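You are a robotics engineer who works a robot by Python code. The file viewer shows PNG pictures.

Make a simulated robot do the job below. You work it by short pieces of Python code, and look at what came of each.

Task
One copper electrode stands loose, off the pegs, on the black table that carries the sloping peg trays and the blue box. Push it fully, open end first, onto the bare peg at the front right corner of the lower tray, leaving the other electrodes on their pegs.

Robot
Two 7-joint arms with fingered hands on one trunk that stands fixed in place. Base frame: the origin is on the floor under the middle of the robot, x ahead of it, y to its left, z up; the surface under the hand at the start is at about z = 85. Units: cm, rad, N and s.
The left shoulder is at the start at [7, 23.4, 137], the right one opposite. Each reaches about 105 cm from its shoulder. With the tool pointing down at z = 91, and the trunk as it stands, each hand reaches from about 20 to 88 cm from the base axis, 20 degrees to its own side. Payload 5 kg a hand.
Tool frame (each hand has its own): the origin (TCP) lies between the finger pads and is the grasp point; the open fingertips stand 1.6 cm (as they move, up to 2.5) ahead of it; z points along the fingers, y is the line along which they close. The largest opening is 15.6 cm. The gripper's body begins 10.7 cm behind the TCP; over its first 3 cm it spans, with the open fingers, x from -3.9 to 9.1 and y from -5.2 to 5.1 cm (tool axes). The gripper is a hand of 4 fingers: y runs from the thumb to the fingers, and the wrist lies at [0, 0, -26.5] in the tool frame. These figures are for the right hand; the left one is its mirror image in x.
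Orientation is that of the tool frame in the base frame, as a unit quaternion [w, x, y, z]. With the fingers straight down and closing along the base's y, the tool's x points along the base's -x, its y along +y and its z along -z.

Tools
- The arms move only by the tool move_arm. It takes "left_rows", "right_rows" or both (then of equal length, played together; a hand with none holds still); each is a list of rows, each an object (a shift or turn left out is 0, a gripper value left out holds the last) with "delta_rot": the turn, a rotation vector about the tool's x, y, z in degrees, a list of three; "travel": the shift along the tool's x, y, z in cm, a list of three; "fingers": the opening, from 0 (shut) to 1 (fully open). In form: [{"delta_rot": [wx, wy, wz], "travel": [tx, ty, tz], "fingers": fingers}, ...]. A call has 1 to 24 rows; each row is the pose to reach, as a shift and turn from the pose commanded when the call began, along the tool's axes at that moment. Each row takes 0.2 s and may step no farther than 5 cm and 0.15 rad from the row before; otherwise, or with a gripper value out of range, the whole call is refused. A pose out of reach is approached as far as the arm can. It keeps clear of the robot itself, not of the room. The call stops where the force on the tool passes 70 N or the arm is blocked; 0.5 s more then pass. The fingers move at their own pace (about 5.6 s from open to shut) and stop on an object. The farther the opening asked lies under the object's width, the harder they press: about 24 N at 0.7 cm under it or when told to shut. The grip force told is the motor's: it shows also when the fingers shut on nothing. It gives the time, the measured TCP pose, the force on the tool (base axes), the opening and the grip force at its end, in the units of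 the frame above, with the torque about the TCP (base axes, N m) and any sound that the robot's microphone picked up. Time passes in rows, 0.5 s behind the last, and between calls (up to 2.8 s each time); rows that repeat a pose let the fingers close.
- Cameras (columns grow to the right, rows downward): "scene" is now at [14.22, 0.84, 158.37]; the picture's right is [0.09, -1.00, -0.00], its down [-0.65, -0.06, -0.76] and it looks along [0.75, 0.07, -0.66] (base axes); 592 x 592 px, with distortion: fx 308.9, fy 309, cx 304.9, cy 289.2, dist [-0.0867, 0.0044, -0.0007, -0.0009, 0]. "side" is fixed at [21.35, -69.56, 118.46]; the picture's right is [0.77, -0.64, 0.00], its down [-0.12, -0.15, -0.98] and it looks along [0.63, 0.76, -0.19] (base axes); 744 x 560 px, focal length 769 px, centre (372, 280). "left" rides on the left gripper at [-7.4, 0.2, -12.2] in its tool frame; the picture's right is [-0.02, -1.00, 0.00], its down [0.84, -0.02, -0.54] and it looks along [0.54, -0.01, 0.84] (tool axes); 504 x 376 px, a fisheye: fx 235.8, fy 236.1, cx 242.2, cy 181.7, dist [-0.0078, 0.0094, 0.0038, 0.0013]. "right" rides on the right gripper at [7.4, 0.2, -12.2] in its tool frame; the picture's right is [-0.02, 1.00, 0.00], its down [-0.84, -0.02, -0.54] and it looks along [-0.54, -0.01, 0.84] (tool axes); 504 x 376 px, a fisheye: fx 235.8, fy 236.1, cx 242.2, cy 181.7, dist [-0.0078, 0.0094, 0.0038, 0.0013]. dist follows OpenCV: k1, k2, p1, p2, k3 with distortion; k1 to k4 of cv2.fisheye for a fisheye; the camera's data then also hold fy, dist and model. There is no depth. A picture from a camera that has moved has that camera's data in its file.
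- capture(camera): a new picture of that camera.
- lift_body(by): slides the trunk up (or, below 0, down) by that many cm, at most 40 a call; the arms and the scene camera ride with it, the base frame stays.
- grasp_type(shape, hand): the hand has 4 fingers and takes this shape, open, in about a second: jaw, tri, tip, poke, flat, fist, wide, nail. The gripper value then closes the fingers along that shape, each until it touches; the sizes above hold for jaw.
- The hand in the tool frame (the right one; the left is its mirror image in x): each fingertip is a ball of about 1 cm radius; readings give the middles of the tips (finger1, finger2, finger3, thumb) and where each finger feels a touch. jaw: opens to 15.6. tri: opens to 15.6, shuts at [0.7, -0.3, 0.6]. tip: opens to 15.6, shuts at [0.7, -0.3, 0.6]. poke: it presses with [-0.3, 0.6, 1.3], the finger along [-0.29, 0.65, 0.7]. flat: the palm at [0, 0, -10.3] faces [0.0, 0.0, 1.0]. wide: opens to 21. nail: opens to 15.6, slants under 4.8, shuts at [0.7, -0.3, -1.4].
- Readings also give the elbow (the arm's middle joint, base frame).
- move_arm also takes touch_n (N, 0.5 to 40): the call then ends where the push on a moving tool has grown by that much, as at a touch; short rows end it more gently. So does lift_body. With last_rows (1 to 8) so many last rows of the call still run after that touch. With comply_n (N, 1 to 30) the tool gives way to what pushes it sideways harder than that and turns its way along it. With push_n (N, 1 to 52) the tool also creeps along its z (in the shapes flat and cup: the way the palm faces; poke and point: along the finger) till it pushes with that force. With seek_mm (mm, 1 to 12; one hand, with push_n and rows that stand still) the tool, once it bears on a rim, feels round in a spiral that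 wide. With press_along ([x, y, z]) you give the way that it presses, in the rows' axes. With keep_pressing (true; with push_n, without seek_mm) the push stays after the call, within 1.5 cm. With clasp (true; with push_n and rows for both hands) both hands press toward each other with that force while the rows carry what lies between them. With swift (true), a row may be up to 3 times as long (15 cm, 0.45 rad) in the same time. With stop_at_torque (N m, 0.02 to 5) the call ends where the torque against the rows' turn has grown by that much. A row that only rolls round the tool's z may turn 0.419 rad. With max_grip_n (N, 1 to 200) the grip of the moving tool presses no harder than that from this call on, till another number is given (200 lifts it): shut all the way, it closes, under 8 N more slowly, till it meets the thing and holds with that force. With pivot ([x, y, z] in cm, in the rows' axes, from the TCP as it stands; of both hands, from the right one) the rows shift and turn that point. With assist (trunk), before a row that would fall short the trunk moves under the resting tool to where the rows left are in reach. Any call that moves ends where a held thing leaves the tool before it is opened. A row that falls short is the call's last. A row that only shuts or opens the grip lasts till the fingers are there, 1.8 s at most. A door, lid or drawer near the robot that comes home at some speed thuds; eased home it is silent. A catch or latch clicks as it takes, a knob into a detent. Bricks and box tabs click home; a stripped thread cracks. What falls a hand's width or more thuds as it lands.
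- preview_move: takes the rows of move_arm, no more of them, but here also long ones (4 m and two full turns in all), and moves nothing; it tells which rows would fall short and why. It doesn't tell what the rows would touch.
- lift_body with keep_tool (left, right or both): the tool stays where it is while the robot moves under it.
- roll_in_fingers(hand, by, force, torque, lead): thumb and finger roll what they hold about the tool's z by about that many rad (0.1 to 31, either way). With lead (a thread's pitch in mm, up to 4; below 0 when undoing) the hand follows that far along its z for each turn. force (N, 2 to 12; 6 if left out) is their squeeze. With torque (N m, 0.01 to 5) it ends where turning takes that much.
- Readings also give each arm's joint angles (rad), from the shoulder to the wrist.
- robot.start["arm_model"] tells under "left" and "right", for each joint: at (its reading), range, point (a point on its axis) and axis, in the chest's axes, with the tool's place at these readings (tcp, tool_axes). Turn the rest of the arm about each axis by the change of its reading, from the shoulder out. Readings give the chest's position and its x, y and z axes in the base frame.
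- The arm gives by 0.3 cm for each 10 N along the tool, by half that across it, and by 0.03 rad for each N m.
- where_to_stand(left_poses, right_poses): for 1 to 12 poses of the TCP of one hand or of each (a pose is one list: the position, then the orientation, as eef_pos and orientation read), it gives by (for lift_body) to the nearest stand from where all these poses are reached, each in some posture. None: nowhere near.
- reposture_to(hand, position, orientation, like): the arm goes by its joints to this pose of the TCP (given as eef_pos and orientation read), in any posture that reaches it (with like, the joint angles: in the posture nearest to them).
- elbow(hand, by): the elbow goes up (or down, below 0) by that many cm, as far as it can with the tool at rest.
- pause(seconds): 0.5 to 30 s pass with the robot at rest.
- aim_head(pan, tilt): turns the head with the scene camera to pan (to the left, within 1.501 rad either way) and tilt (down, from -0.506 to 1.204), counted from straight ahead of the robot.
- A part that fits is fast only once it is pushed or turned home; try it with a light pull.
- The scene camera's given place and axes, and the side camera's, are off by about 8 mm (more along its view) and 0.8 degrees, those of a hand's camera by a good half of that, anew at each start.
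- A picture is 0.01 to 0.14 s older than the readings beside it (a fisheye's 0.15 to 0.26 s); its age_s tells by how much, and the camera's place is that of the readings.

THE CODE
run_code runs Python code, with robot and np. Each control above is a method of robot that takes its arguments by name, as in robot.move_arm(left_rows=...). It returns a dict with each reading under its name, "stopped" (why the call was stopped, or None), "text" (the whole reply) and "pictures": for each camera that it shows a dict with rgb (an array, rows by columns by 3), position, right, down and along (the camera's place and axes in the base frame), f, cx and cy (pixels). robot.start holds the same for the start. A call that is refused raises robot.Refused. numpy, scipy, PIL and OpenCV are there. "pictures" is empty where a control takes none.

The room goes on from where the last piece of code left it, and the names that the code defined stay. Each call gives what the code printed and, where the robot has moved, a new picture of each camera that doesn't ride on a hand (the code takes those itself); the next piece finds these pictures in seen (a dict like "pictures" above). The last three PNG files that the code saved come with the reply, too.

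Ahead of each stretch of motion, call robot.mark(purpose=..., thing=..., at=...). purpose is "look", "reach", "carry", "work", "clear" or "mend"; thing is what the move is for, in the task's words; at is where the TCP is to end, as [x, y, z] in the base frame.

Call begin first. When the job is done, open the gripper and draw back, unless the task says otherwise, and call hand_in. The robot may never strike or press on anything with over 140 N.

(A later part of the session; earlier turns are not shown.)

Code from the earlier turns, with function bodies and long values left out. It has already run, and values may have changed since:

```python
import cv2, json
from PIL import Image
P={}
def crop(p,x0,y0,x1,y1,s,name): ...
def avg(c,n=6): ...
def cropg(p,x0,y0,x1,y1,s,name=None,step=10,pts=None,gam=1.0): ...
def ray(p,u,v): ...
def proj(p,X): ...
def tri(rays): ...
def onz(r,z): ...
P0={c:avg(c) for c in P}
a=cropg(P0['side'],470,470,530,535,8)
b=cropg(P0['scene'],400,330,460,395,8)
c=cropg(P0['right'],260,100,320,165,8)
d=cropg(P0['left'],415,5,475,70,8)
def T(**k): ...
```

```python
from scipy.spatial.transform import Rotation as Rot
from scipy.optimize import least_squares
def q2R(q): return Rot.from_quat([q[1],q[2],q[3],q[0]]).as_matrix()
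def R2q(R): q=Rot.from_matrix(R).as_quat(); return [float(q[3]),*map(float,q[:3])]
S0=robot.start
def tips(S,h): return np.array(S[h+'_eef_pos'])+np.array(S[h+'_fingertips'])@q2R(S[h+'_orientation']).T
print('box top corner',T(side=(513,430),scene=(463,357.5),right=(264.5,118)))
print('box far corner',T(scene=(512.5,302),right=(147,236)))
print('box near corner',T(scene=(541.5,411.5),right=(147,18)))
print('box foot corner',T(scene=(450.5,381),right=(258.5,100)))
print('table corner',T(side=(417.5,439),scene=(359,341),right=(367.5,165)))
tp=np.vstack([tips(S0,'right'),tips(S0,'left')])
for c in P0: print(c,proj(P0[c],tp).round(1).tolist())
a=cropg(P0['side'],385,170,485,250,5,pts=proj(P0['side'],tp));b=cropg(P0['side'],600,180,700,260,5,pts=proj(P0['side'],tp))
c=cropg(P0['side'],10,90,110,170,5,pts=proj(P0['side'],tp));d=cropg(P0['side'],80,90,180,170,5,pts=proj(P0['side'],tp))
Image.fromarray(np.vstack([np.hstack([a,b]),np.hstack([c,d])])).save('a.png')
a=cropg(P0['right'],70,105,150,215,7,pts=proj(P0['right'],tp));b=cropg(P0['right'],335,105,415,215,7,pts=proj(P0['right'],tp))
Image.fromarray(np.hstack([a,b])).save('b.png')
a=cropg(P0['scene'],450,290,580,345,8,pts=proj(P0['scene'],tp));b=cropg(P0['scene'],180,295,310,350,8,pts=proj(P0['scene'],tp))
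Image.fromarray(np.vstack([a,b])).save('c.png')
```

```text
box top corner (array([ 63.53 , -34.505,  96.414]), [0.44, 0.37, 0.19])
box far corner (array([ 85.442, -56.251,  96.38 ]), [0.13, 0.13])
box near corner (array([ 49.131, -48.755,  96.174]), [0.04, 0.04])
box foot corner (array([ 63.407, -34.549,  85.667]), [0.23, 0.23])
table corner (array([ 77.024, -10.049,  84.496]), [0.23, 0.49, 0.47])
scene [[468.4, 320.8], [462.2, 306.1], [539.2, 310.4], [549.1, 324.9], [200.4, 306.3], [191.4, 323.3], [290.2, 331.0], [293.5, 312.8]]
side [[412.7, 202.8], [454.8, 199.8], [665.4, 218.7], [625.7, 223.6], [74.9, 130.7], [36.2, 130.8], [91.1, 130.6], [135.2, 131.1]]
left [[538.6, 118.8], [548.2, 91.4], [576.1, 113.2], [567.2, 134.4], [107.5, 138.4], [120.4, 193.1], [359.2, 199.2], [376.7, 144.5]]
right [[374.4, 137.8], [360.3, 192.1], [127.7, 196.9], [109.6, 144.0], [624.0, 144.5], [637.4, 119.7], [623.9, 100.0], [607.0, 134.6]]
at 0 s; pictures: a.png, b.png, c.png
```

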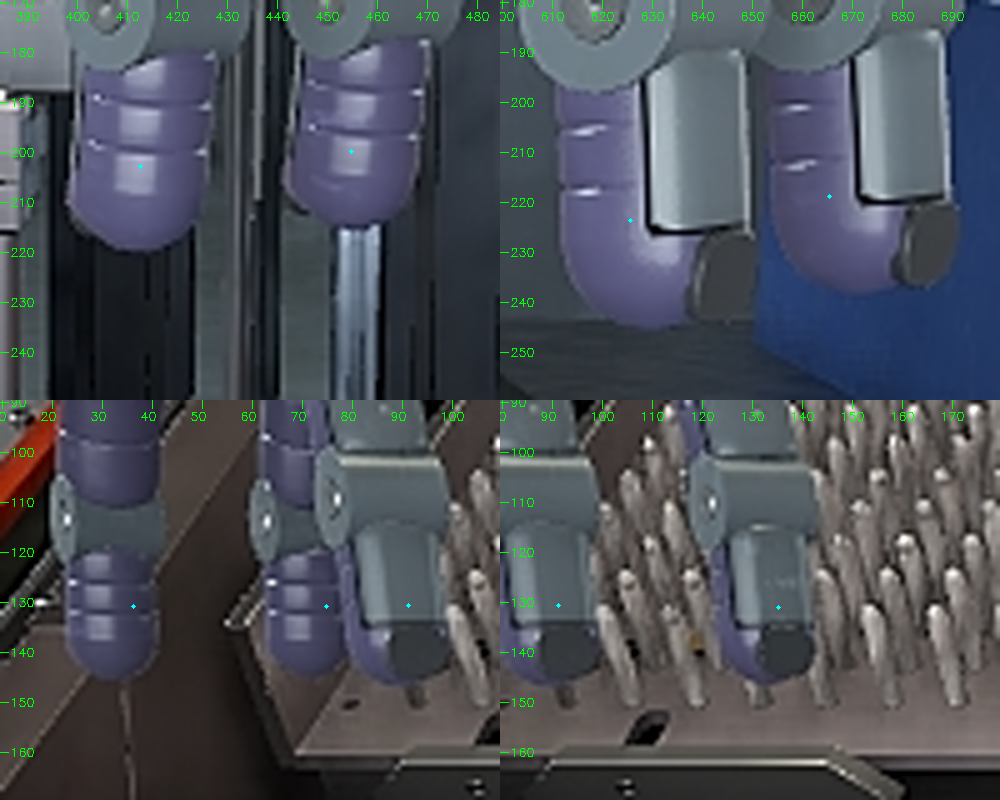

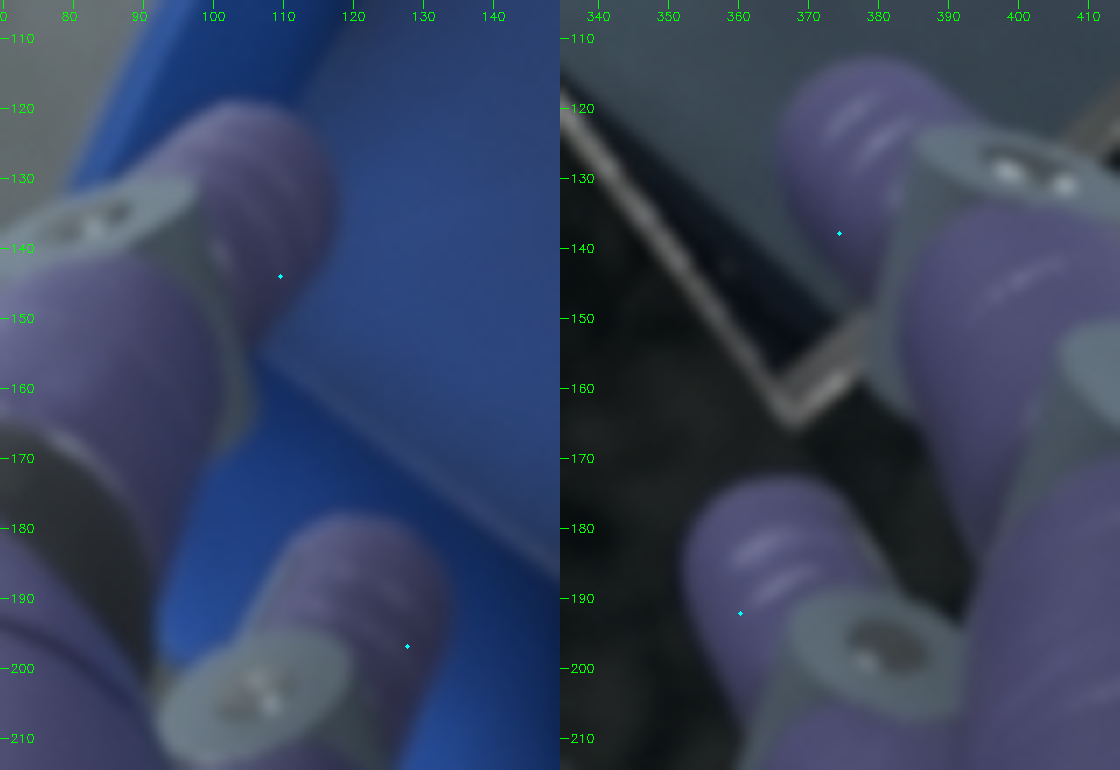

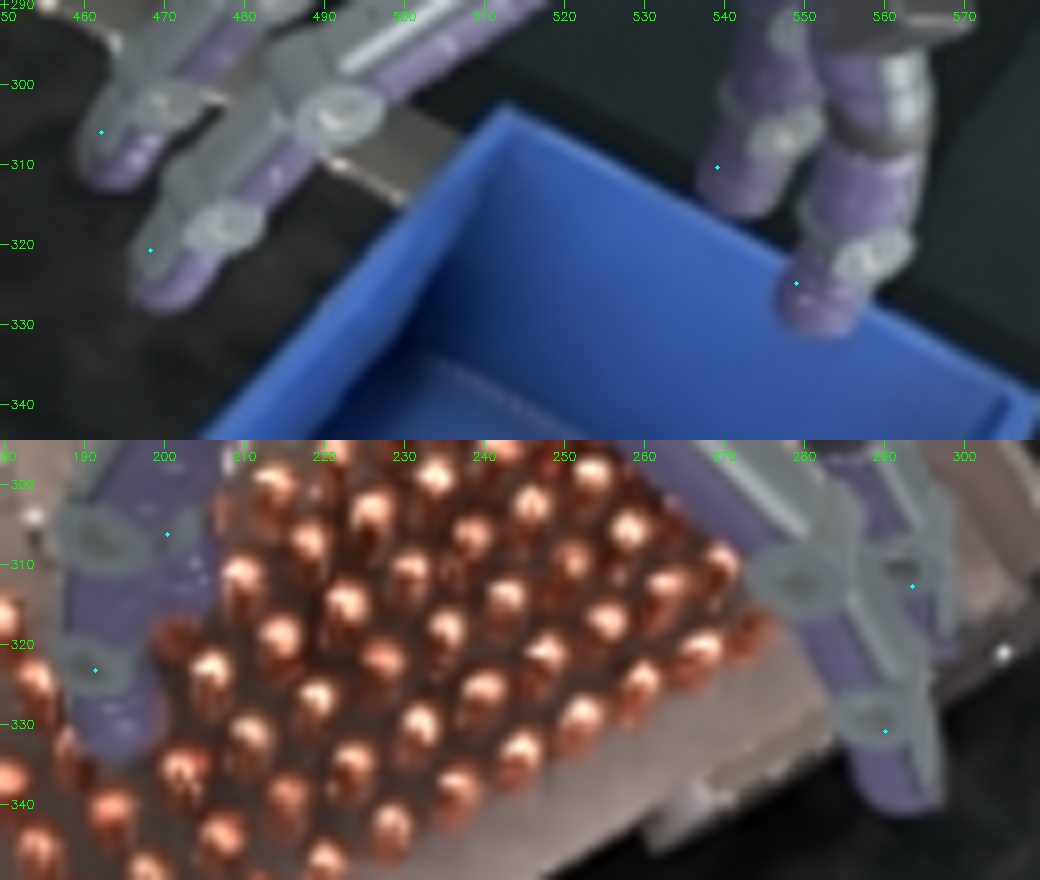

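```python
CAMS=['scene','side','left','right']
for c in P0: P0[c]['cam']=c
OBS=[]  # (pic, kind, data, uv, sigma)
def add(p,kind,data,uv,s=0.7): OBS.append((p,kind,data,np.array(uv,float),s))
tr=tips(S0,'right'); tl=tips(S0,'left')
for X,uv in zip(tr,[(379.5,126.5),(364.5,184.5),(121.5,190.5),(104,132.5)]): add(P0['right'],'fix',X,uv,2.0)
for X,uv in zip(tr,[(412,206.3),(454.7,202.7),(669,223),(628.3,229)]): add(P0['side'],'fix',X,uv,2.0)
for X,uv in zip(tl,[(71,135.5),(31.7,136.3),(88,136),(132,136.5)]): add(P0['side'],'fix',X,uv,1.5)
for X,uv in zip(tr,[(470.3,324),(463.8,308.8),(541.5,311.7),(551.5,326.7)]): add(P0['scene'],'fix',X,uv,1.2)
for X,uv in zip(tl[1:3],[(194,328.8),(291.7,335.5)]): add(P0['scene'],'fix',X,uv,1.2)
FREE={}
def addfree(name,s=0.8,**k):
    FREE[name]=T(**k)[0]
    for c,uv in k.items(): add(P0[c],'free',name,uv,s)
addfree('bt',1.2,side=(513,430),scene=(463,357.5),right=(264.5,118))
addfree('bf',1,scene=(512.5,302),right=(147,236))
addfree('bn',1,scene=(541.5,411.5),right=(147,18))
addfree('tc',1.5,side=(417.5,439),scene=(359,341),right=(367.5,165))
addfree('bolt',0.8,side=(353.8,376.5),scene=(305,321))
# loose electrode: (x,y,z0)+h
add(P0['side'],'el','top',(500.7,476.6),0.6);add(P0['side'],'el','base',(499.3,523.0),0.6)
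add(P0['scene'],'el','cap',(429.0,357.2));add(P0['scene'],'el','base',(425.3,364.3))
add(P0['right'],'el','cap',(293,136.3));add(P0['right'],'el','base',(288.2,128.2))
add(P0['left'],'el','cap',(451,34.3),1);add(P0['left'],'el','base',(440,33.5),1)
# grid: i = columns left of bare peg (0 = bare peg's), j= row
for (i,j),uv in {(13,0):(193.5,362.5),(12,0):(202.5,357.5),(11,0):(211.3,352.3),(10,0):(220.2,347.5),(9,0):(228.4,342.3),(8,0):(236.5,338),(7,0):(244.5,333.5),(6,0):(252.2,329),(5,0):(259.7,324.7),(4,0):(267,320.5),(4,1):(262.7,313),(4,2):(258,305.7),(4,3):(253.4,298.8),(4,4):(249,291.8),(4,5):(244.3,285.2),(5,5):(236.7,288.6),(6,5):(229.2,292),(7,5):(221.5,295.7),(8,5):(213.6,300),(8,3):(222.8,315),(8,1):(232,330),(13,1):(189,353.5),(13,2):(184.2,345.3),(13,3):(180,336.8),(12,5):(179.3,316.3),(20,5):(101,354.3),(19,5):(112.3,349.5),(18,5):(122.7,344.2),(17,5):(132.3,339.2),(16,5):(142.3,334.2),(20,2):(116.3,382.5)}.items(): add(P0['scene'],'cap',(i,j),uv,0.6)
for (i,j),uv in {(1,0):(312.3,308.3),(2,0):(293.5,307.8),(3,0):(275,307.6),(0,1):(333.2,296),(1,1):(314.6,295.8),(2,1):(296.2,295.6),(3,1):(278,295.3),(0,2):(335.2,283.8),(1,2):(317,283.6),(2,2):(299,283.3),(0,3):(337.1,272.2),(1,3):(319.1,272),(2,3):(301.3,271.7),(0,4):(338.9,260.8),(1,4):(321.2,260.7),(0,5):(340.7,250),(1,5):(323.3,249.8),(2,5):(306.2,249.7),(3,5):(289,249.4),(13,0):(92.3,305),(12,0):(110.3,305.3),(9,0):(164.3,306),(13,2):(105,281.5),(13,5):(121.3,248.2),(19,5):(25,247.6),(20,5):(9,247.5)}.items(): add(P0['side'],'cap',(i,j),uv,0.5)
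for (i,j),uv in {(13,0):(128,56.7),(12,0):(137.7,44.3),(11,0):(147.8,31.5),(10,0):(158.7,18.5),(13,1):(115.5,49.7),(13,2):(102.5,42.3),(13,3):(88.7,35),(13,4):(74.5,26.5),(14,5):(53,34),(13,5):(60.7,18.8),(15,5):(46,48.5),(17,5):(35,75.3),(20,5):(23,110.5),(20,2):(58.7,125),(17,3):(66.7,74.5)}.items(): add(P0['left'],'cap',(i,j),uv,0.8)
add(P0['side'],'peg',(0,0),(331.2,310.6),0.5); add(P0['side'],'foot',(0,0),(333.5,331.0),0.5)
PAR={'O':np.array([81.3,11.2,91.8]),'ang':np.array([np.radians(-44),np.radians(30),0.]),'pitch':np.array([2.5,2.5]),'h':np.array([3.7,3.3,4.2]),'el':np.array([69.3,-28.9,85.])}
for c in CAMS: PAR['t'+c]=np.zeros(3); PAR['r'+c]=np.zeros(3)
def trayR(par): return Rot.from_euler('ZXY',par['ang']).as_matrix()
def corr(p,par=None):
    par=par or PAR; c=p['cam']; A=np.stack([p['right'],p['down'],p['along']],1)
    B=A@Rot.from_rotvec(par['r'+c]).as_matrix(); q=dict(p); q['position']=p['position']+A@par['t'+c]
    if 'id' in p and 'dp'+p['id'] in par:
        d=par['dp'+p['id']]; q['position']=q['position']+d[:3]; B=Rot.from_rotvec(d[3:]).as_matrix()@B
    q['right'],q['down'],q['along']=B.T; return q
def point(par,kind,d,Rt):
    if kind=='fix': return d
    if kind=='free': return par['f_'+d]
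    if kind=='el': return par['el']+[0,0,{'base':0,'cap':par['h'][0],'top':par['h'][2]}[d]]
    if kind=='fn': return d(par)
    h={'cap':par['h'][0],'peg':par['h'][1],'foot':0,'apex':par['h'][2]}[kind]
    return par['O']+Rt@np.array([-d[0]*par['pitch'][0],d[1]*par['pitch'][1],h])
def solve(verbose=True):
    global PAR,COV
    for k,v in FREE.items(): PAR.setdefault('f_'+k,v.copy())
    keys=list(PAR); sz=np.cumsum([0]+[len(PAR[k]) for k in keys])
    un=lambda x:{k:x[sz[i]:sz[i+1]] for i,k in enumerate(keys)}
    groups={}
    for o in OBS: groups.setdefault(id(o[0]),[]).append(o)
    def res(x,show=False):
        par=un(x); Rt=trayR(par); r=[]
        for g in groups.values():
            q=corr(g[0][0],par); X=np.array([point(par,o[1],o[2],Rt) for o in g])
            e=proj(q,X)-np.array([o[3] for o in g]); s=np.array([o[4] for o in g])[:,None]
            r.append((e/s).ravel())
            if show:
                print(q['cam'],q.get('id'),len(g),'rms',np.sqrt((e**2).mean()).round(2))
                for o,ee in zip(g,e):
                    if np.abs(ee).max()>2.2*o[4]: print('   ',o[1],o[2],o[3],ee)
        for c in CAMS:
            hand=c in('left','right')
            r.append(par['t'+c]/(np.array([.35,.35,.45]) if hand else np.array([.5,.5,.8]))); r.append(par['r'+c]/np.radians(.4 if hand else .6))
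        r.append(par['ang'][2:]/0.003); r.append([(par['h'][2]-par['h'][0]-0.5)/0.2])
        for k in keys:
            if k.startswith('dp'): r.append(par[k]/np.array([.04]*3+[.002]*3))
            if k.startswith('heldtilt'): r.append(par[k]/0.1)
        return np.concatenate(r)
    s=least_squares(res,np.concatenate([PAR[k] for k in keys]),loss='soft_l1',f_scale=2,x_scale='jac')
    PAR=un(s.x); sd=un(np.sqrt(np.diag(np.linalg.pinv(s.jac.T@s.jac))))
    if verbose:
        res(s.x,True)
        for k in keys:
            if k.startswith('f_'): continue
            f=57.3 if k[0]=='r' or k=='ang' or k.startswith('heldtilt') else 1
            print(k,PAR[k]*f,'+-',sd[k]*f)
solve()
Rt=trayR(PAR)
G=[(i,j) for i in range(0,10) for j in range(6)]
print({g:tuple(proj(corr(P0['right']),point(PAR,'cap',g,Rt))[0].round(1)) for g in G if g[1] in(0,5)})
print({k:PAR[k] for k in PAR if k.startswith('f_')})
```

```text
right None 10 rms 0.53
side None 41 rms 0.33
scene None 44 rms 0.42
left None 17 rms 2.31
    cap (17, 3) [66.7 74.5] [-5.962 11.916]
O [82.274 11.88  92.267] +- [0.182 0.162 0.189]
ang [-44.826  29.516  -0.02 ] +- [0.19  0.365 0.133]
pitch [2.506 2.507] +- [0.009 0.017]
h [4.04  3.677 4.373] +- [0.093 0.128 0.08 ]
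el [ 69.784 -28.484  84.987] +- [0.154 0.113 0.184]
tscene [ 0.285 -0.167 -0.433] +- [0.275 0.27  0.177]
rscene [ 0.727 -0.503  0.486] +- [0.23  0.203 0.13 ]
tside [-0.215 -0.251  0.482] +- [0.222 0.193 0.237]
rside [0.125 0.224 0.335] +- [0.18  0.18  0.123]
tleft [-0.245  0.099 -0.058] +- [0.216 0.196 0.19 ]
rleft [-0.151 -0.196 -0.168] +- [0.316 0.207 0.193]
tright [-0.045  0.586  0.717] +- [0.137 0.106 0.126]
rright [ 0.121  0.415 -0.036] +- [0.272 0.282 0.265]
{(0, 0): (np.float64(450.6), np.float64(201.2)), (0, 5): (np.float64(468.5), np.float64(239.2)), (1, 0): (np.float64(458.0), np.float64(194.6)), (1, 5): (np.float64(475.7), np.float64(233.0)), (2, 0): (np.float64(465.2), np.float64(187.9)), (2, 5): (np.float64(482.7), np.float64(226.8)), (3, 0): (np.float64(472.2), np.float64(181.3)), (3, 5): (np.float64(489.5), np.float64(220.6)), (4, 0): (np.float64(478.9), np.float64(174.7)), (4, 5): (np.float64(496.1), np.float64(214.3)), (5, 0): (np.float64(485.5), np.float64(168.1)), (5, 5): (np.float64(502.6), np.float64(208.1)), (6, 0): (np.float64(491.8), np.float64(161.7)), (6, 5): (np.float64(508.8), np.float64(201.9)), (7, 0): (np.float64(497.9), np.float64(155.3)), (7, 5): (np.float64(514.9), np.float64(195.7)), (8, 0): (np.float64(503.8), np.float64(149.0)), (8, 5): (np.float64(520.8), np.float64(189.5)), (9, 0): (np.float64(509.5), np.float64(142.7)), (9, 5): (np.float64(526.5), np.float64(183.4))}
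{'f_bt': array([ 64.16 , -34.218,  96.8  ]), 'f_bf': array([ 85.177, -55.183,  97.274]), 'f_bn': array([ 50.018, -48.653,  95.789]), 'f_tc': array([77.867, -9.482, 84.622]), 'f_bolt': array([82.616,  7.894, 86.723])}
at 0 s; pictures: none, as the robot has not moved
```

```python
OBS[:]=[(o if not(o[0] is P0['left'] and o[1]=='cap' and o[2]==(17,3)) else (o[0],o[1],(16,3),o[3],o[4])) for o in OBS]
for g,uv in {(1,0):(458.3,194),(2,0):(465.5,187.2),(3,0):(472.4,180.6),(4,0):(479.2,174),(5,0):(485.8,167.6),(6,0):(492,161),(7,0):(498.2,154.5),(0,5):(469.2,239.2),(1,5):(476.3,233),(2,5):(483.3,226.7),(3,5):(490.2,220.3),(4,5):(497,214)}.items(): add(P0['right'],'cap',g,uv,0.8)
solve()
Rt=trayR(PAR)
def TC(**k): return tri([ray(corr(P0[c]),*uv) for c,uv in k.items()])
def tot(X): return trayR(PAR).T@(X-PAR['O'])
for nm,k in dict(wallfront=dict(side=(359.3,320),scene=(314.7,305.7)),wallscrew=dict(side=(359,293.5),scene=(304,291.5))).items():
    X,e=TC(**k); print(nm,X,e,tot(X))
def onplane(p,uv,h=0):
    o,d=ray(corr(p),*uv); n=trayR(PAR)[:,2]; return tot(o+d*((PAR['O']+h*n-o)@n)/(d@n))
print('plate corner',onplane(P0['side'],(356,349.5)),'hole',onplane(P0['side'],(351,332)))
u_,v_,n_=Rt.T
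def Rins(a):
    u_,v_,n_=trayR(PAR).T
    x=np.cos(np.radians(a))*u_+np.sin(np.radians(a))*v_; z=-n_; return np.stack([x,np.cross(z,x),z],1)
Rg=np.array([[0,-1,0],[-1,0,0],[0,0,-1.]]).T
print(Rins(-45))
print(robot.where_to_stand(right_poses=[[69.5,-27.8,89]+R2q(Rg),list(map(float,PAR['O']+4.5*n_))+R2q(Rins(-45)),list(map(float,PAR['O']+12*n_))+R2q(Rins(-45))])['text'])
```

```text
right None 22 rms 0.39
side None 41 rms 0.34
scene None 44 rms 0.43
left None 17 rms 0.35
O [82.238 11.84  92.283] +- [0.177 0.159 0.185]
ang [-44.839  29.562  -0.022] +- [0.186 0.359 0.132]
pitch [2.506 2.506] +- [0.009 0.016]
h [4.037 3.678 4.372] +- [0.093 0.128 0.079]
el [ 69.766 -28.501  84.994] +- [0.146 0.099 0.177]
tscene [ 0.291 -0.178 -0.416] +- [0.273 0.27  0.176]
rscene [ 0.708 -0.491  0.484] +- [0.23  0.2   0.127]
tside [-0.214 -0.24   0.467] +- [0.212 0.189 0.23 ]
rside [0.133 0.221 0.335] +- [0.176 0.171 0.122]
tleft [-0.278  0.106  0.014] +- [0.214 0.192 0.185]
rleft [-0.093 -0.158 -0.121] +- [0.312 0.203 0.185]
tright [-0.004  0.614  0.725] +- [0.1   0.102 0.122]
rright [0.205 0.308 0.078] +- [0.254 0.164 0.133]
wallfront [81.097  4.659 95.371] [0.13, 0.13] [ 4.256 -3.606  5.594]
wallscrew [84.08   8.183 97.958] [0.3, 0.3] [3.886 1.673 5.574]
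plate corner [ 3.392 -3.486  0.   ] hole [ 2.426 -0.217  0.   ]
[[ 0.068 -0.935  0.348]
 [-0.935  0.063  0.35 ]
 [-0.349 -0.349 -0.87 ]]
by: -10.0
at 0 s; pictures: scene, side
```

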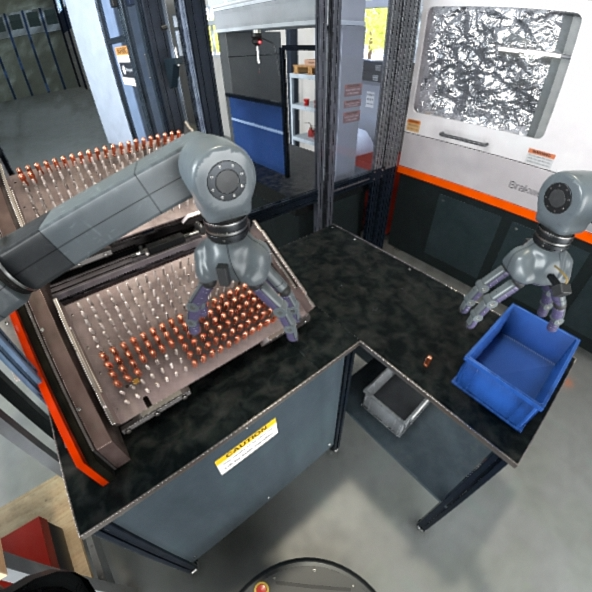

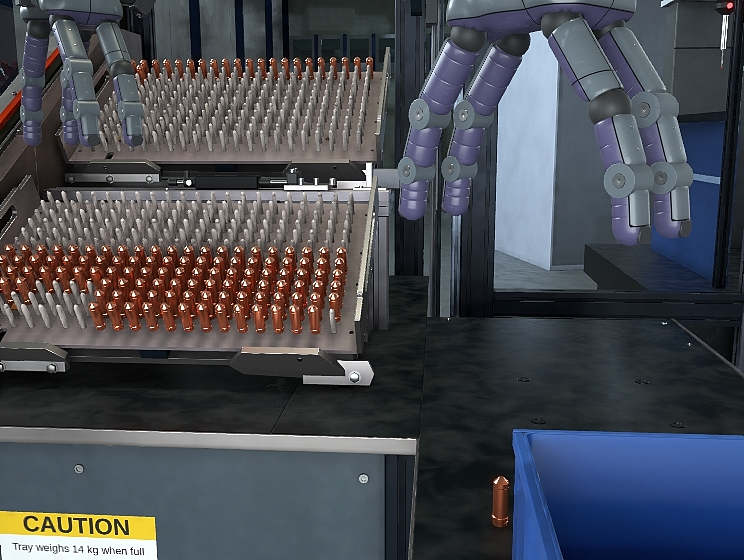

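```python
CMD={'p':np.array(S0['right_eef_pos']),'R':q2R(S0['right_orientation'])}
def row(p,R,f=None,base=None):
    b=base or CMD
    r={'travel':[float(x) for x in b['R'].T@(np.array(p)-b['p'])],'delta_rot':[float(x) for x in np.degrees(Rot.from_matrix(b['R'].T@R).as_rotvec())]}
    if f is not None: r['fingers']=float(f)
    return r
for nm,p,R in [('g',[69.5,-27.8,89],Rg)]+[(f'i{a},{h}',PAR['O']+h*n_,Rins(a)) for a in(-90,-45,0,-135) for h in (4.5,11)]:
    print(nm,robot.where_to_stand(right_poses=[list(map(float,p))+R2q(R)])['text'])
for a in (-45,-90):
    print(robot.preview_move(right_rows=[row([69.5,-27.8,100],Rg),row([69.5,-27.8,89],Rg),row([69.5,-27.8,100],Rg),row(PAR['O']+12*n_,Rins(a)),row(PAR['O']+4.5*n_,Rins(a))])['text'])
```

```text
g by: -20.0
i-90,4.5 by: -10.0
i-90,11 by: -10.0
i-45,4.5 by: -10.0
i-45,11 by: -10.0
i0,4.5 by: -10.0
i0,11 by: -10.0
i-135,4.5 by: -10.0
i-135,11 by: -10.0
every row is in reach
right fingertips at the last pose, as now bent (base frame): [[72.9, 8.9, 92.0], [72.6, 13.0, 93.6], [88.8, 11.9, 99.6], [89.1, 7.8, 98.1]]
every row is in reach
right fingertips at the last pose, as now bent (base frame): [[73.3, 15.2, 94.7], [76.0, 17.9, 96.9], [88.4, 5.6, 96.9], [85.7, 2.9, 94.7]]
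at 0 s; pictures: scene, side
```

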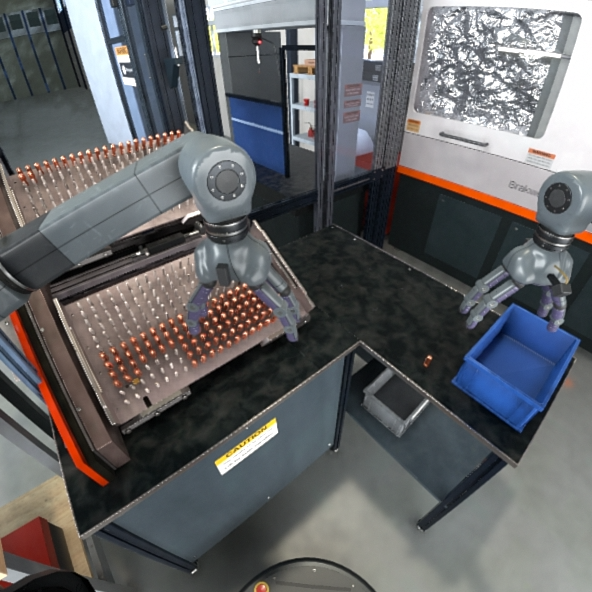

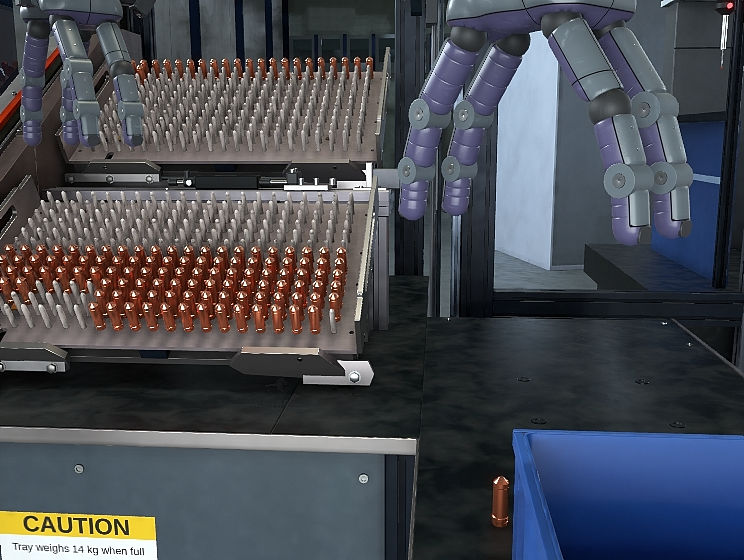

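```python
robot.mark(purpose="reach",thing="loose copper electrode",at=[69.5,-27.8,89.0])
S=robot.grasp_type(shape="tip",hand="right")
def show(S):
    print('\n'.join(l for l in S['text'].split('\n') if not l.startswith(('left_','chest axes','head','trunk'))))
show(S)
def cap(c,id_=None,n=4):
    p=avg(c,n); p['cam']=c
    if id_: p['id']=id_
    return p
p=cap('right'); cropg(p,0,0,504,376,2,'a.png',step=50)
```

```text
time: 0.9
right_eef_pos: [61.37, -37.19, 113.95]
right_orientation: [0.0, -0.001, 1.0, -0.001]
right_ft_force: [-0.2, -0.1, 0.4]
right_moment: [-0.03, -0.02, 0.0]
right_opening: 15.58
right_gripper_force: 0.1
right_shape: tip
right_fingertips: [[2.17, 8.64, 0.61], [-2.19, 8.65, 0.64], [-2.14, -8.63, 0.61], [2.2, -8.73, 0.56]]
right_joint angles: [1.045, 1.105, -0.808, 1.55, -1.813, 1.843, 1.895]
right_elbow: [23.65, -53.67, 130.07]
chest position: [-0.07, -0.11, 136.94]
at 1 s; pictures: scene, side, a.png
```

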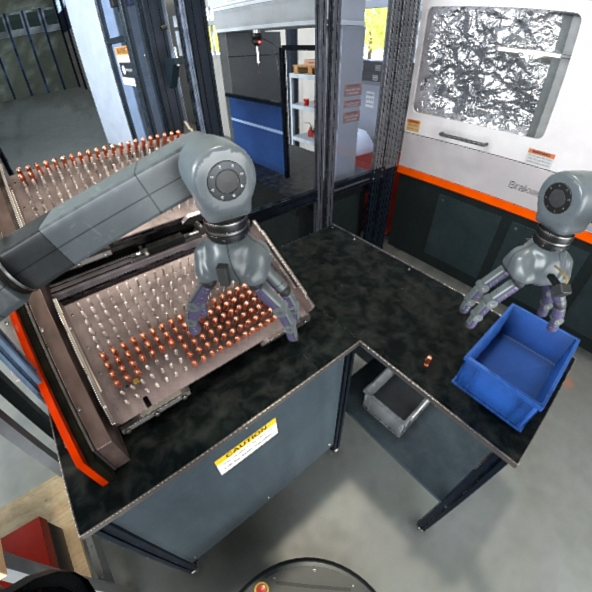

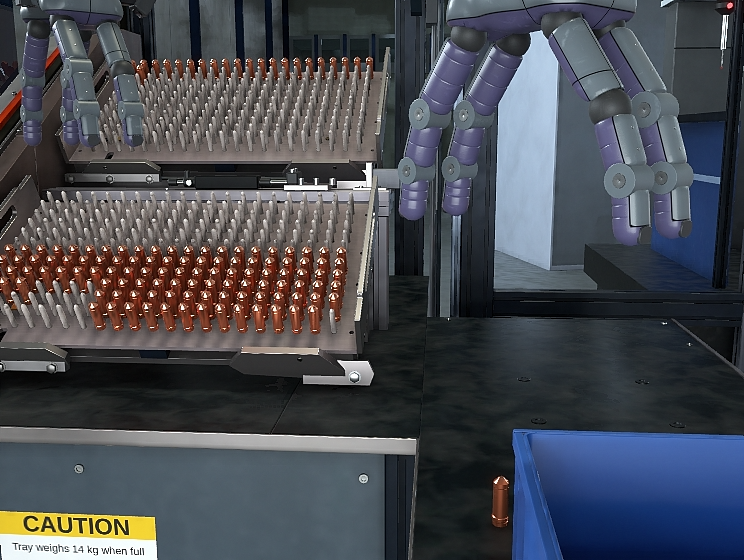

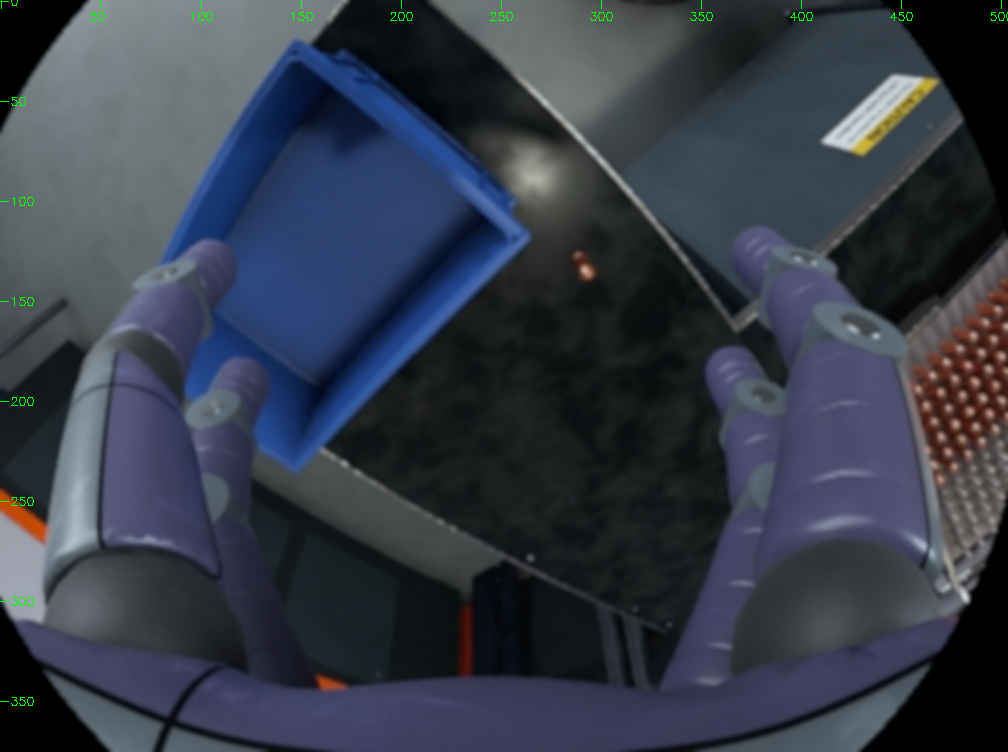

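```python
from scipy.spatial.transform import Slerp
def ss(t): return t*t*(3-2*t)
def go(p,R=None,f=None,n=10,hold=0,smooth=True,**kw):
    R=CMD['R'] if R is None else R; p=np.array(p,float)
    sl=Slerp([0,1],Rot.from_matrix([CMD['R'],R])); rows=[]
    for i in range(1,n+1):
        t=ss(i/n) if smooth else i/n
        rows.append(row(CMD['p']+(p-CMD['p'])*t,sl(min(t,1)).as_matrix(),f))
    rows+=[rows[-1]]*hold
    S=robot.move_arm(right_rows=rows,**kw)
    if S['stopped'] or 'push_n' in kw or 'comply_n' in kw: CMD.update(p=np.array(S['right_eef_pos']),R=q2R(S['right_orientation']))
    else: CMD.update(p=p,R=R)
    show(S); return S
S1=go([69.6,-27.8,98.5],Rg,f=0.25,n=20)
P1={c:cap(c,'1' if c=='right' else None) for c in ['right','side','scene']}
cropg(P1['right'],0,0,504,376,2,'a.png',step=50,pts=proj(corr(P1['right']),[point(PAR,'el','top',None),PAR['el']]))
```

```text
time: 5.4
right_eef_pos: [69.54, -27.97, 98.48]
right_orientation: [0.0, 0.707, -0.707, -0.002]
right_ft_force: [0.2, -0.6, -0.4]
right_moment: [-0.02, 0.05, 0.0]
right_opening: 3.96
right_gripper_force: 0.0
right_shape: tip
right_fingertips: [[2.19, 2.91, 0.61], [-2.21, 2.89, 0.66], [-2.26, -2.95, 0.61], [2.21, -2.95, 0.59]]
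right_joint angles: [1.058, 0.784, -1.037, 1.239, -1.951, 1.595, 0.354]
right_elbow: [31.0, -46.43, 125.19]
right joints allow a turn about the tool's z of: [2.618, -3.316]
chest position: [-0.07, -0.1, 136.95]
at 5 s; pictures: scene, side, a.png
```

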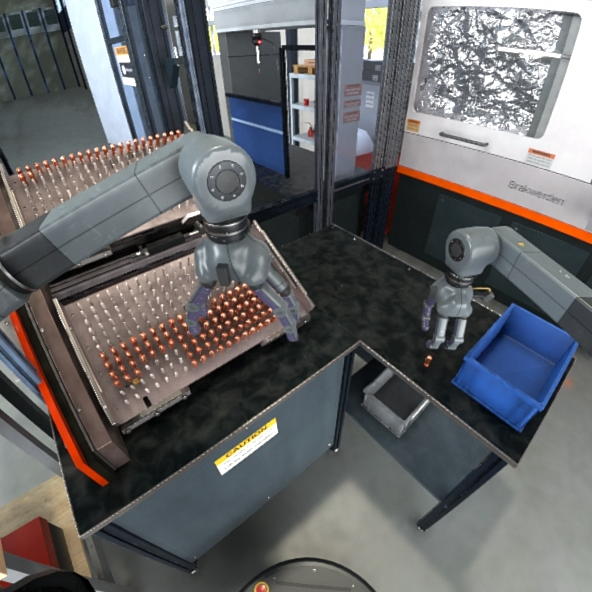

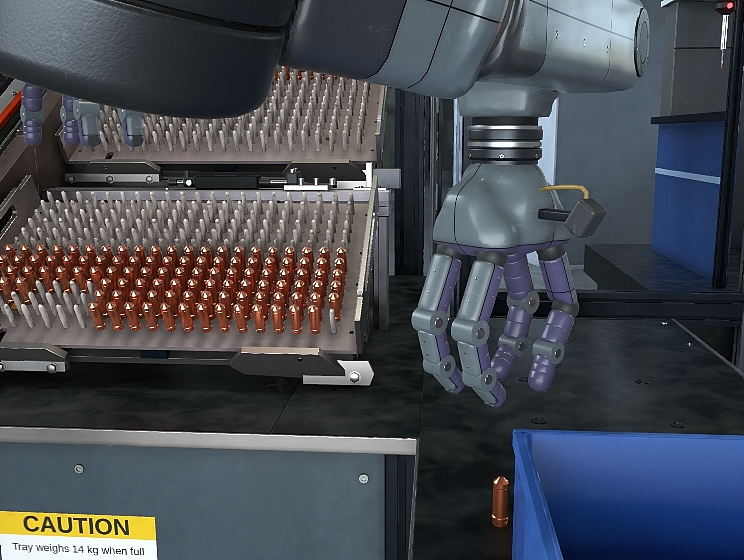

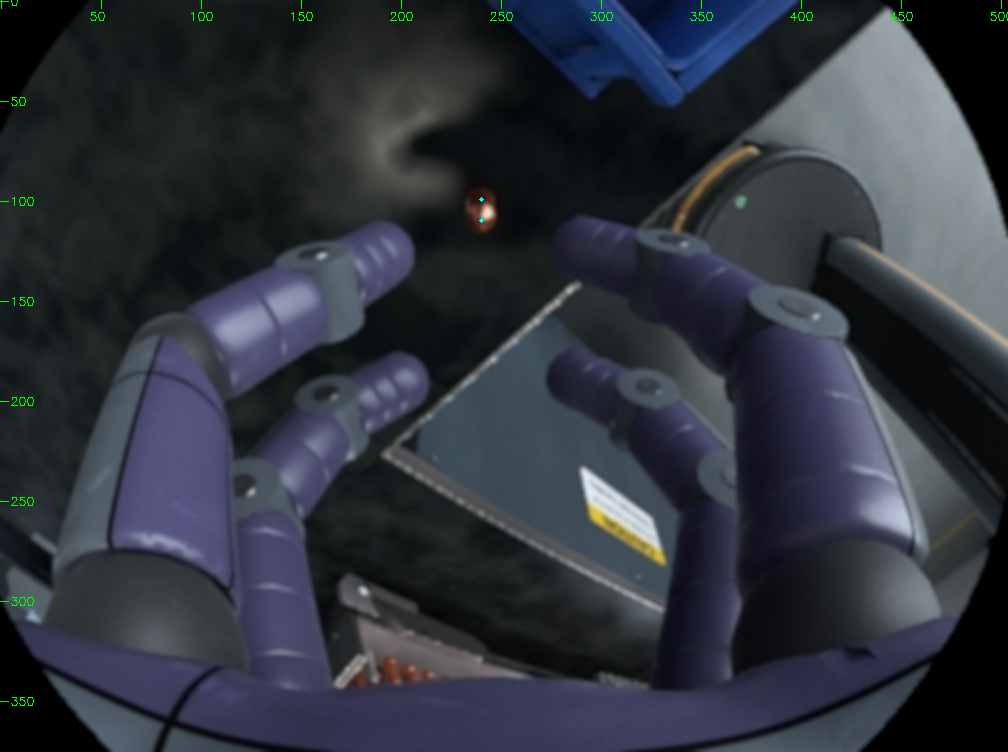

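```python
t1=tips(S1,'right'); E=[point(PAR,'el','top',None),PAR['el']]
pts=np.vstack([t1,E])
cropg(P1['right'],165,80,320,210,7,'a.png',pts=proj(corr(P1['right']),pts),gam=0.7)
cropg(P1['side'],405,290,585,420,6,'b.png',pts=proj(corr(P1['side']),pts),gam=0.7)
cropg(P1['scene'],405,300,485,375,10,'c.png',pts=proj(corr(P1['scene']),pts),gam=0.7)
for c in P1: print(c,proj(corr(P1[c]),pts).round(1).tolist())
print({k:v for k,v in P1['right'].items() if k!='rgb'}); print(S1['right_eef_pos'],S1['right_orientation'])
```

```text
right [[294.9, 121.7], [288.8, 186.0], [199.7, 188.8], [191.3, 123.6], [240.3, 109.8], [240.4, 99.2]]
side [[493.5, 395.4], [454.0, 382.5], [499.4, 368.4], [539.8, 380.3], [500.7, 476.5], [499.4, 523.2]]
scene [[446.8, 345.0], [429.6, 344.2], [425.0, 327.2], [441.6, 328.0], [429.4, 355.6], [425.5, 364.9]]
{'position': array([ 69.58, -35.27, 110.72]), 'right': array([-1.   ,  0.023,  0.001]), 'down': array([0.02 , 0.837, 0.548]), 'along': array([ 0.011,  0.547, -0.837]), 'f': 235.8, 'cx': 242.2, 'cy': 181.7, 'fy': 236.1, 'dist': array([-0.008,  0.009,  0.004,  0.001]), 'model': 'fisheye', 'age_s': 0.154, 'cam': 'right', 'id': '1'}
[69.54, -27.97, 98.48] [0.0, 0.707, -0.707, -0.002]
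at 5 s; pictures: a.png, b.png, c.png
```

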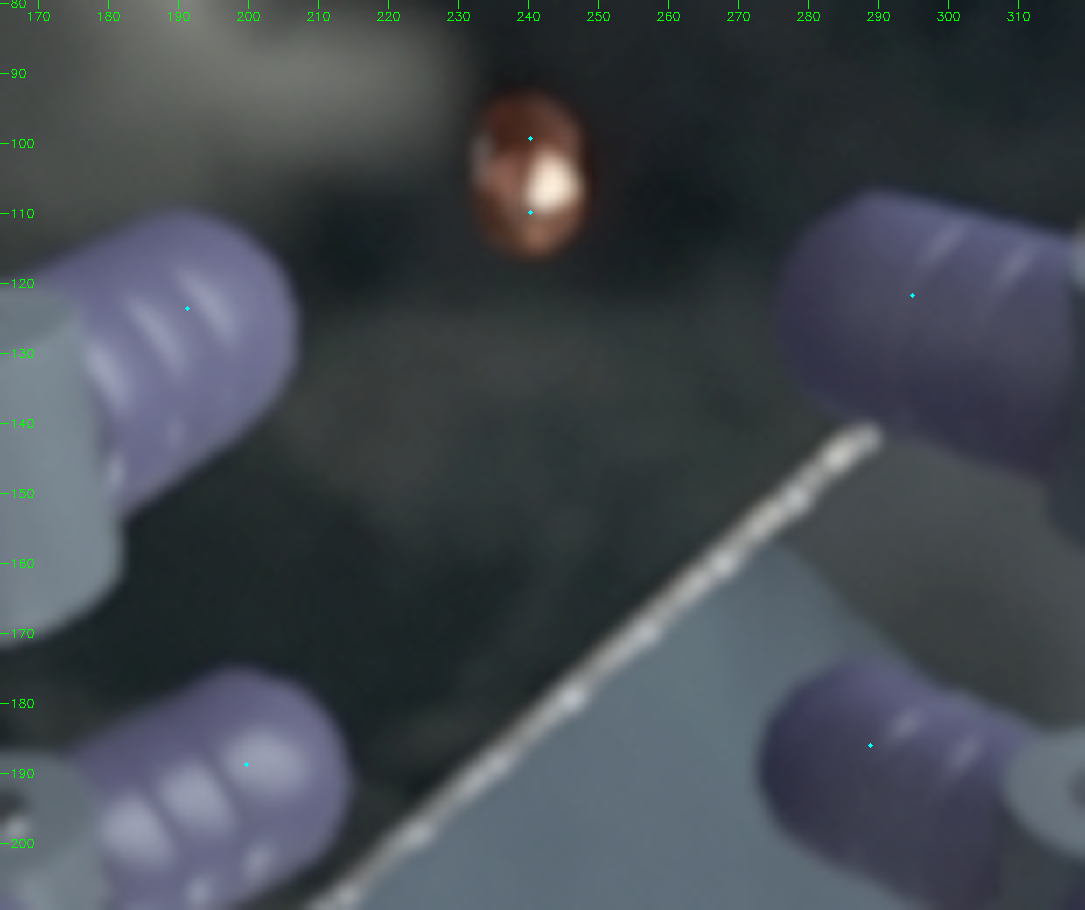

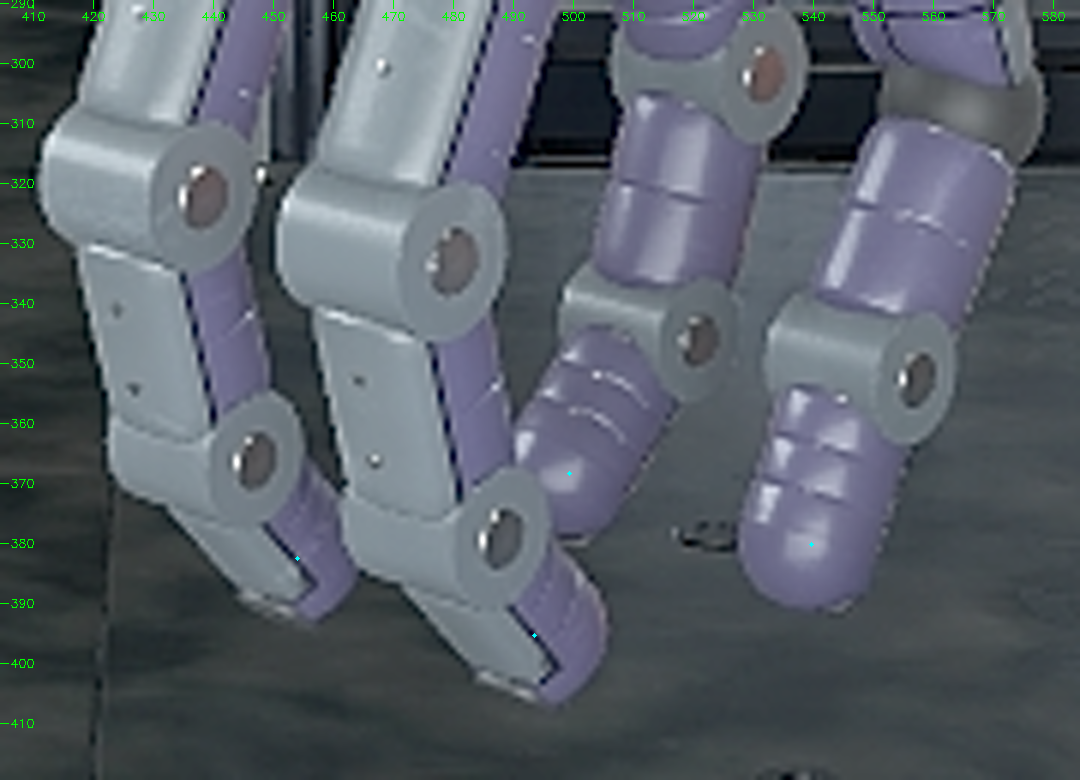

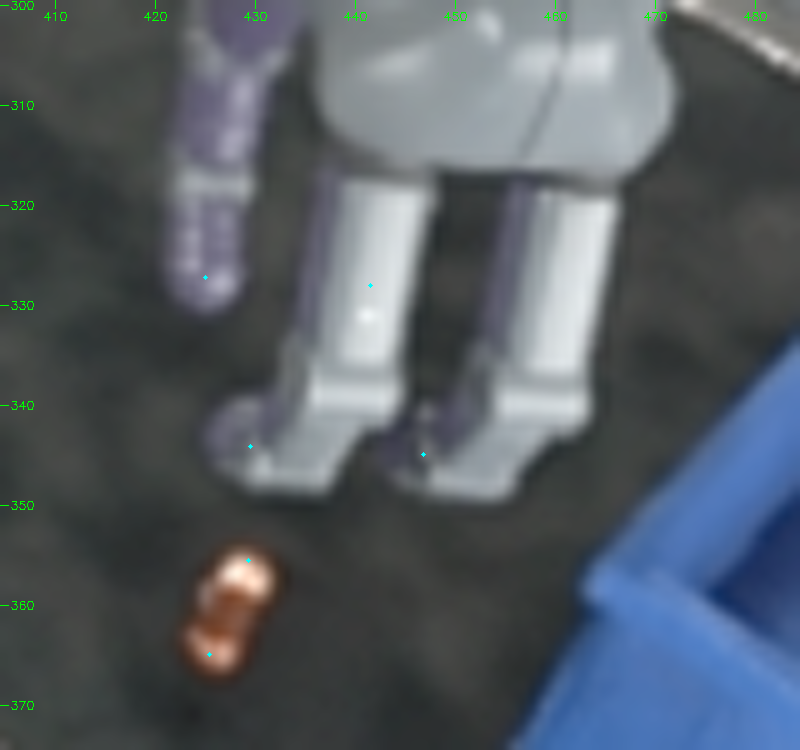

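```python
PAR['dp1']=np.zeros(6)
for X,uv in zip(t1,[(292.5,124),(287.3,188.2),(200,189.5),(190.3,126.3)]): add(P1['right'],'fix',X,uv,1.5)
for X,uv in zip(t1,[(493.6,394.8),(453.7,381.7),(499.2,368.5),(539,380)]): add(P1['side'],'fix',X,uv,1.0)
add(P1['scene'],'fix',t1[2],(425,327),0.6); add(P1['scene'],'fix',t1[1],(429,343.7),0.8)
add(P1['right'],'el','base',(239.9,99.3),0.6); add(P1['right'],'el','cap',(240.3,108.6),0.6)
solve()
print(TC(side=(359.3,320),scene=(314.7,305.7)))
pp=[PAR['el']+[0,0,h] for h in (0,3.3,3.5,3.9)]
print(proj(corr(P0['side']),pp)); print('dia',15.7*((PAR['el']+[0,0,2]-corr(P0['side'])['position'])@P0['side']['along'])/769.3)
```

```text
right None 22 rms 0.62
side None 41 rms 0.36
scene None 44 rms 0.44
left None 17 rms 0.35
right 1 6 rms 0.71
side None 4 rms 0.31
scene None 2 rms 0.29
O [82.25  11.789 92.245] +- [0.125 0.134 0.134]
ang [-44.882  29.529  -0.037] +- [0.168 0.343 0.11 ]
pitch [2.507 2.508] +- [0.006 0.015]
h [4.027 3.669 4.379] +- [0.09  0.127 0.077]
el [ 69.743 -28.563  84.959] +- [0.057 0.053 0.097]
tscene [ 0.274 -0.206 -0.411] +- [0.266 0.243 0.171]
rscene [ 0.67  -0.456  0.496] +- [0.187 0.182 0.115]
tside [-0.284 -0.267  0.365] +- [0.18  0.166 0.151]
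rside [0.093 0.285 0.333] +- [0.14  0.14  0.089]
tleft [-0.267  0.086  0.03 ] +- [0.204 0.18  0.179]
rleft [-0.096 -0.167 -0.073] +- [0.308 0.194 0.173]
tright [0.065 0.54  0.655] +- [0.071 0.078 0.102]
rright [0.117 0.162 0.089] +- [0.186 0.128 0.123]
dp1 [-0.015 -0.016 -0.004 -0.     0.001  0.   ] +- [0.038 0.037 0.039 0.002 0.002 0.002]
(array([81.108,  4.618, 95.324]), [0.13, 0.13])
[[499.439 523.187]
 [500.45  488.1  ]
 [500.512 485.952]
 [500.636 481.649]]
dia 1.3662489769916735
at 5 s; pictures: none, as the robot has not moved
```

```python
def sync(S): CMD.update(p=np.array(S['right_eef_pos']),R=q2R(S['right_orientation']))
sync(S1)
robot.mark(purpose="reach",thing="loose copper electrode",at=[69.72,-26.36,88.86])
S2=go([69.72,-26.36,88.86],Rg,f=0.17,n=9)
P2={c:cap(c,'2' if c=='right' else None) for c in ['right','side','scene']}
t2=tips(S2,'right'); pts=np.vstack([t2,(t2[0]+t2[3])/2,PAR['el']])
print('pinch',(t2[0]+t2[3])/2)
cropg(P2['right'],185,80,300,210,7,'a.png',pts=proj(corr(P2['right']),pts),gam=0.7)
cropg(P2['side'],410,420,540,540,7,'b.png',pts=proj(corr(P2['side']),pts),gam=0.7)
print(proj(corr(P2['right']),[PAR['el']+[0,0,h] for h in (0,3.3,3.9,4.37)]))
```

```text
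time: 7.7
right_eef_pos: [69.71, -26.35, 88.9]
right_orientation: [0.0, -0.707, 0.708, -0.003]
right_ft_force: [-0.2, -0.6, 0.2]
right_moment: [-0.03, -0.01, -0.02]
right_opening: 2.56
right_gripper_force: 0.1
right_shape: tip
right_fingertips: [[2.11, 2.26, 0.59], [-2.22, 2.29, 0.53], [-2.19, -2.35, 0.55], [2.19, -2.36, 0.62]]
right_joint angles: [0.974, 0.703, -1.086, 1.131, -2.009, 1.443, 0.346]
right_elbow: [31.47, -44.15, 122.31]
right joints allow a turn about the tool's z of: [2.967, -3.316]
chest position: [-0.07, -0.1, 136.94]
pinch [ 69.76  -28.503  88.304]
[[240.432 108.757]
 [240.044 123.852]
 [239.955 127.396]
 [239.879 130.4  ]]
at 8 s; pictures: scene, side, a.png, b.png
```

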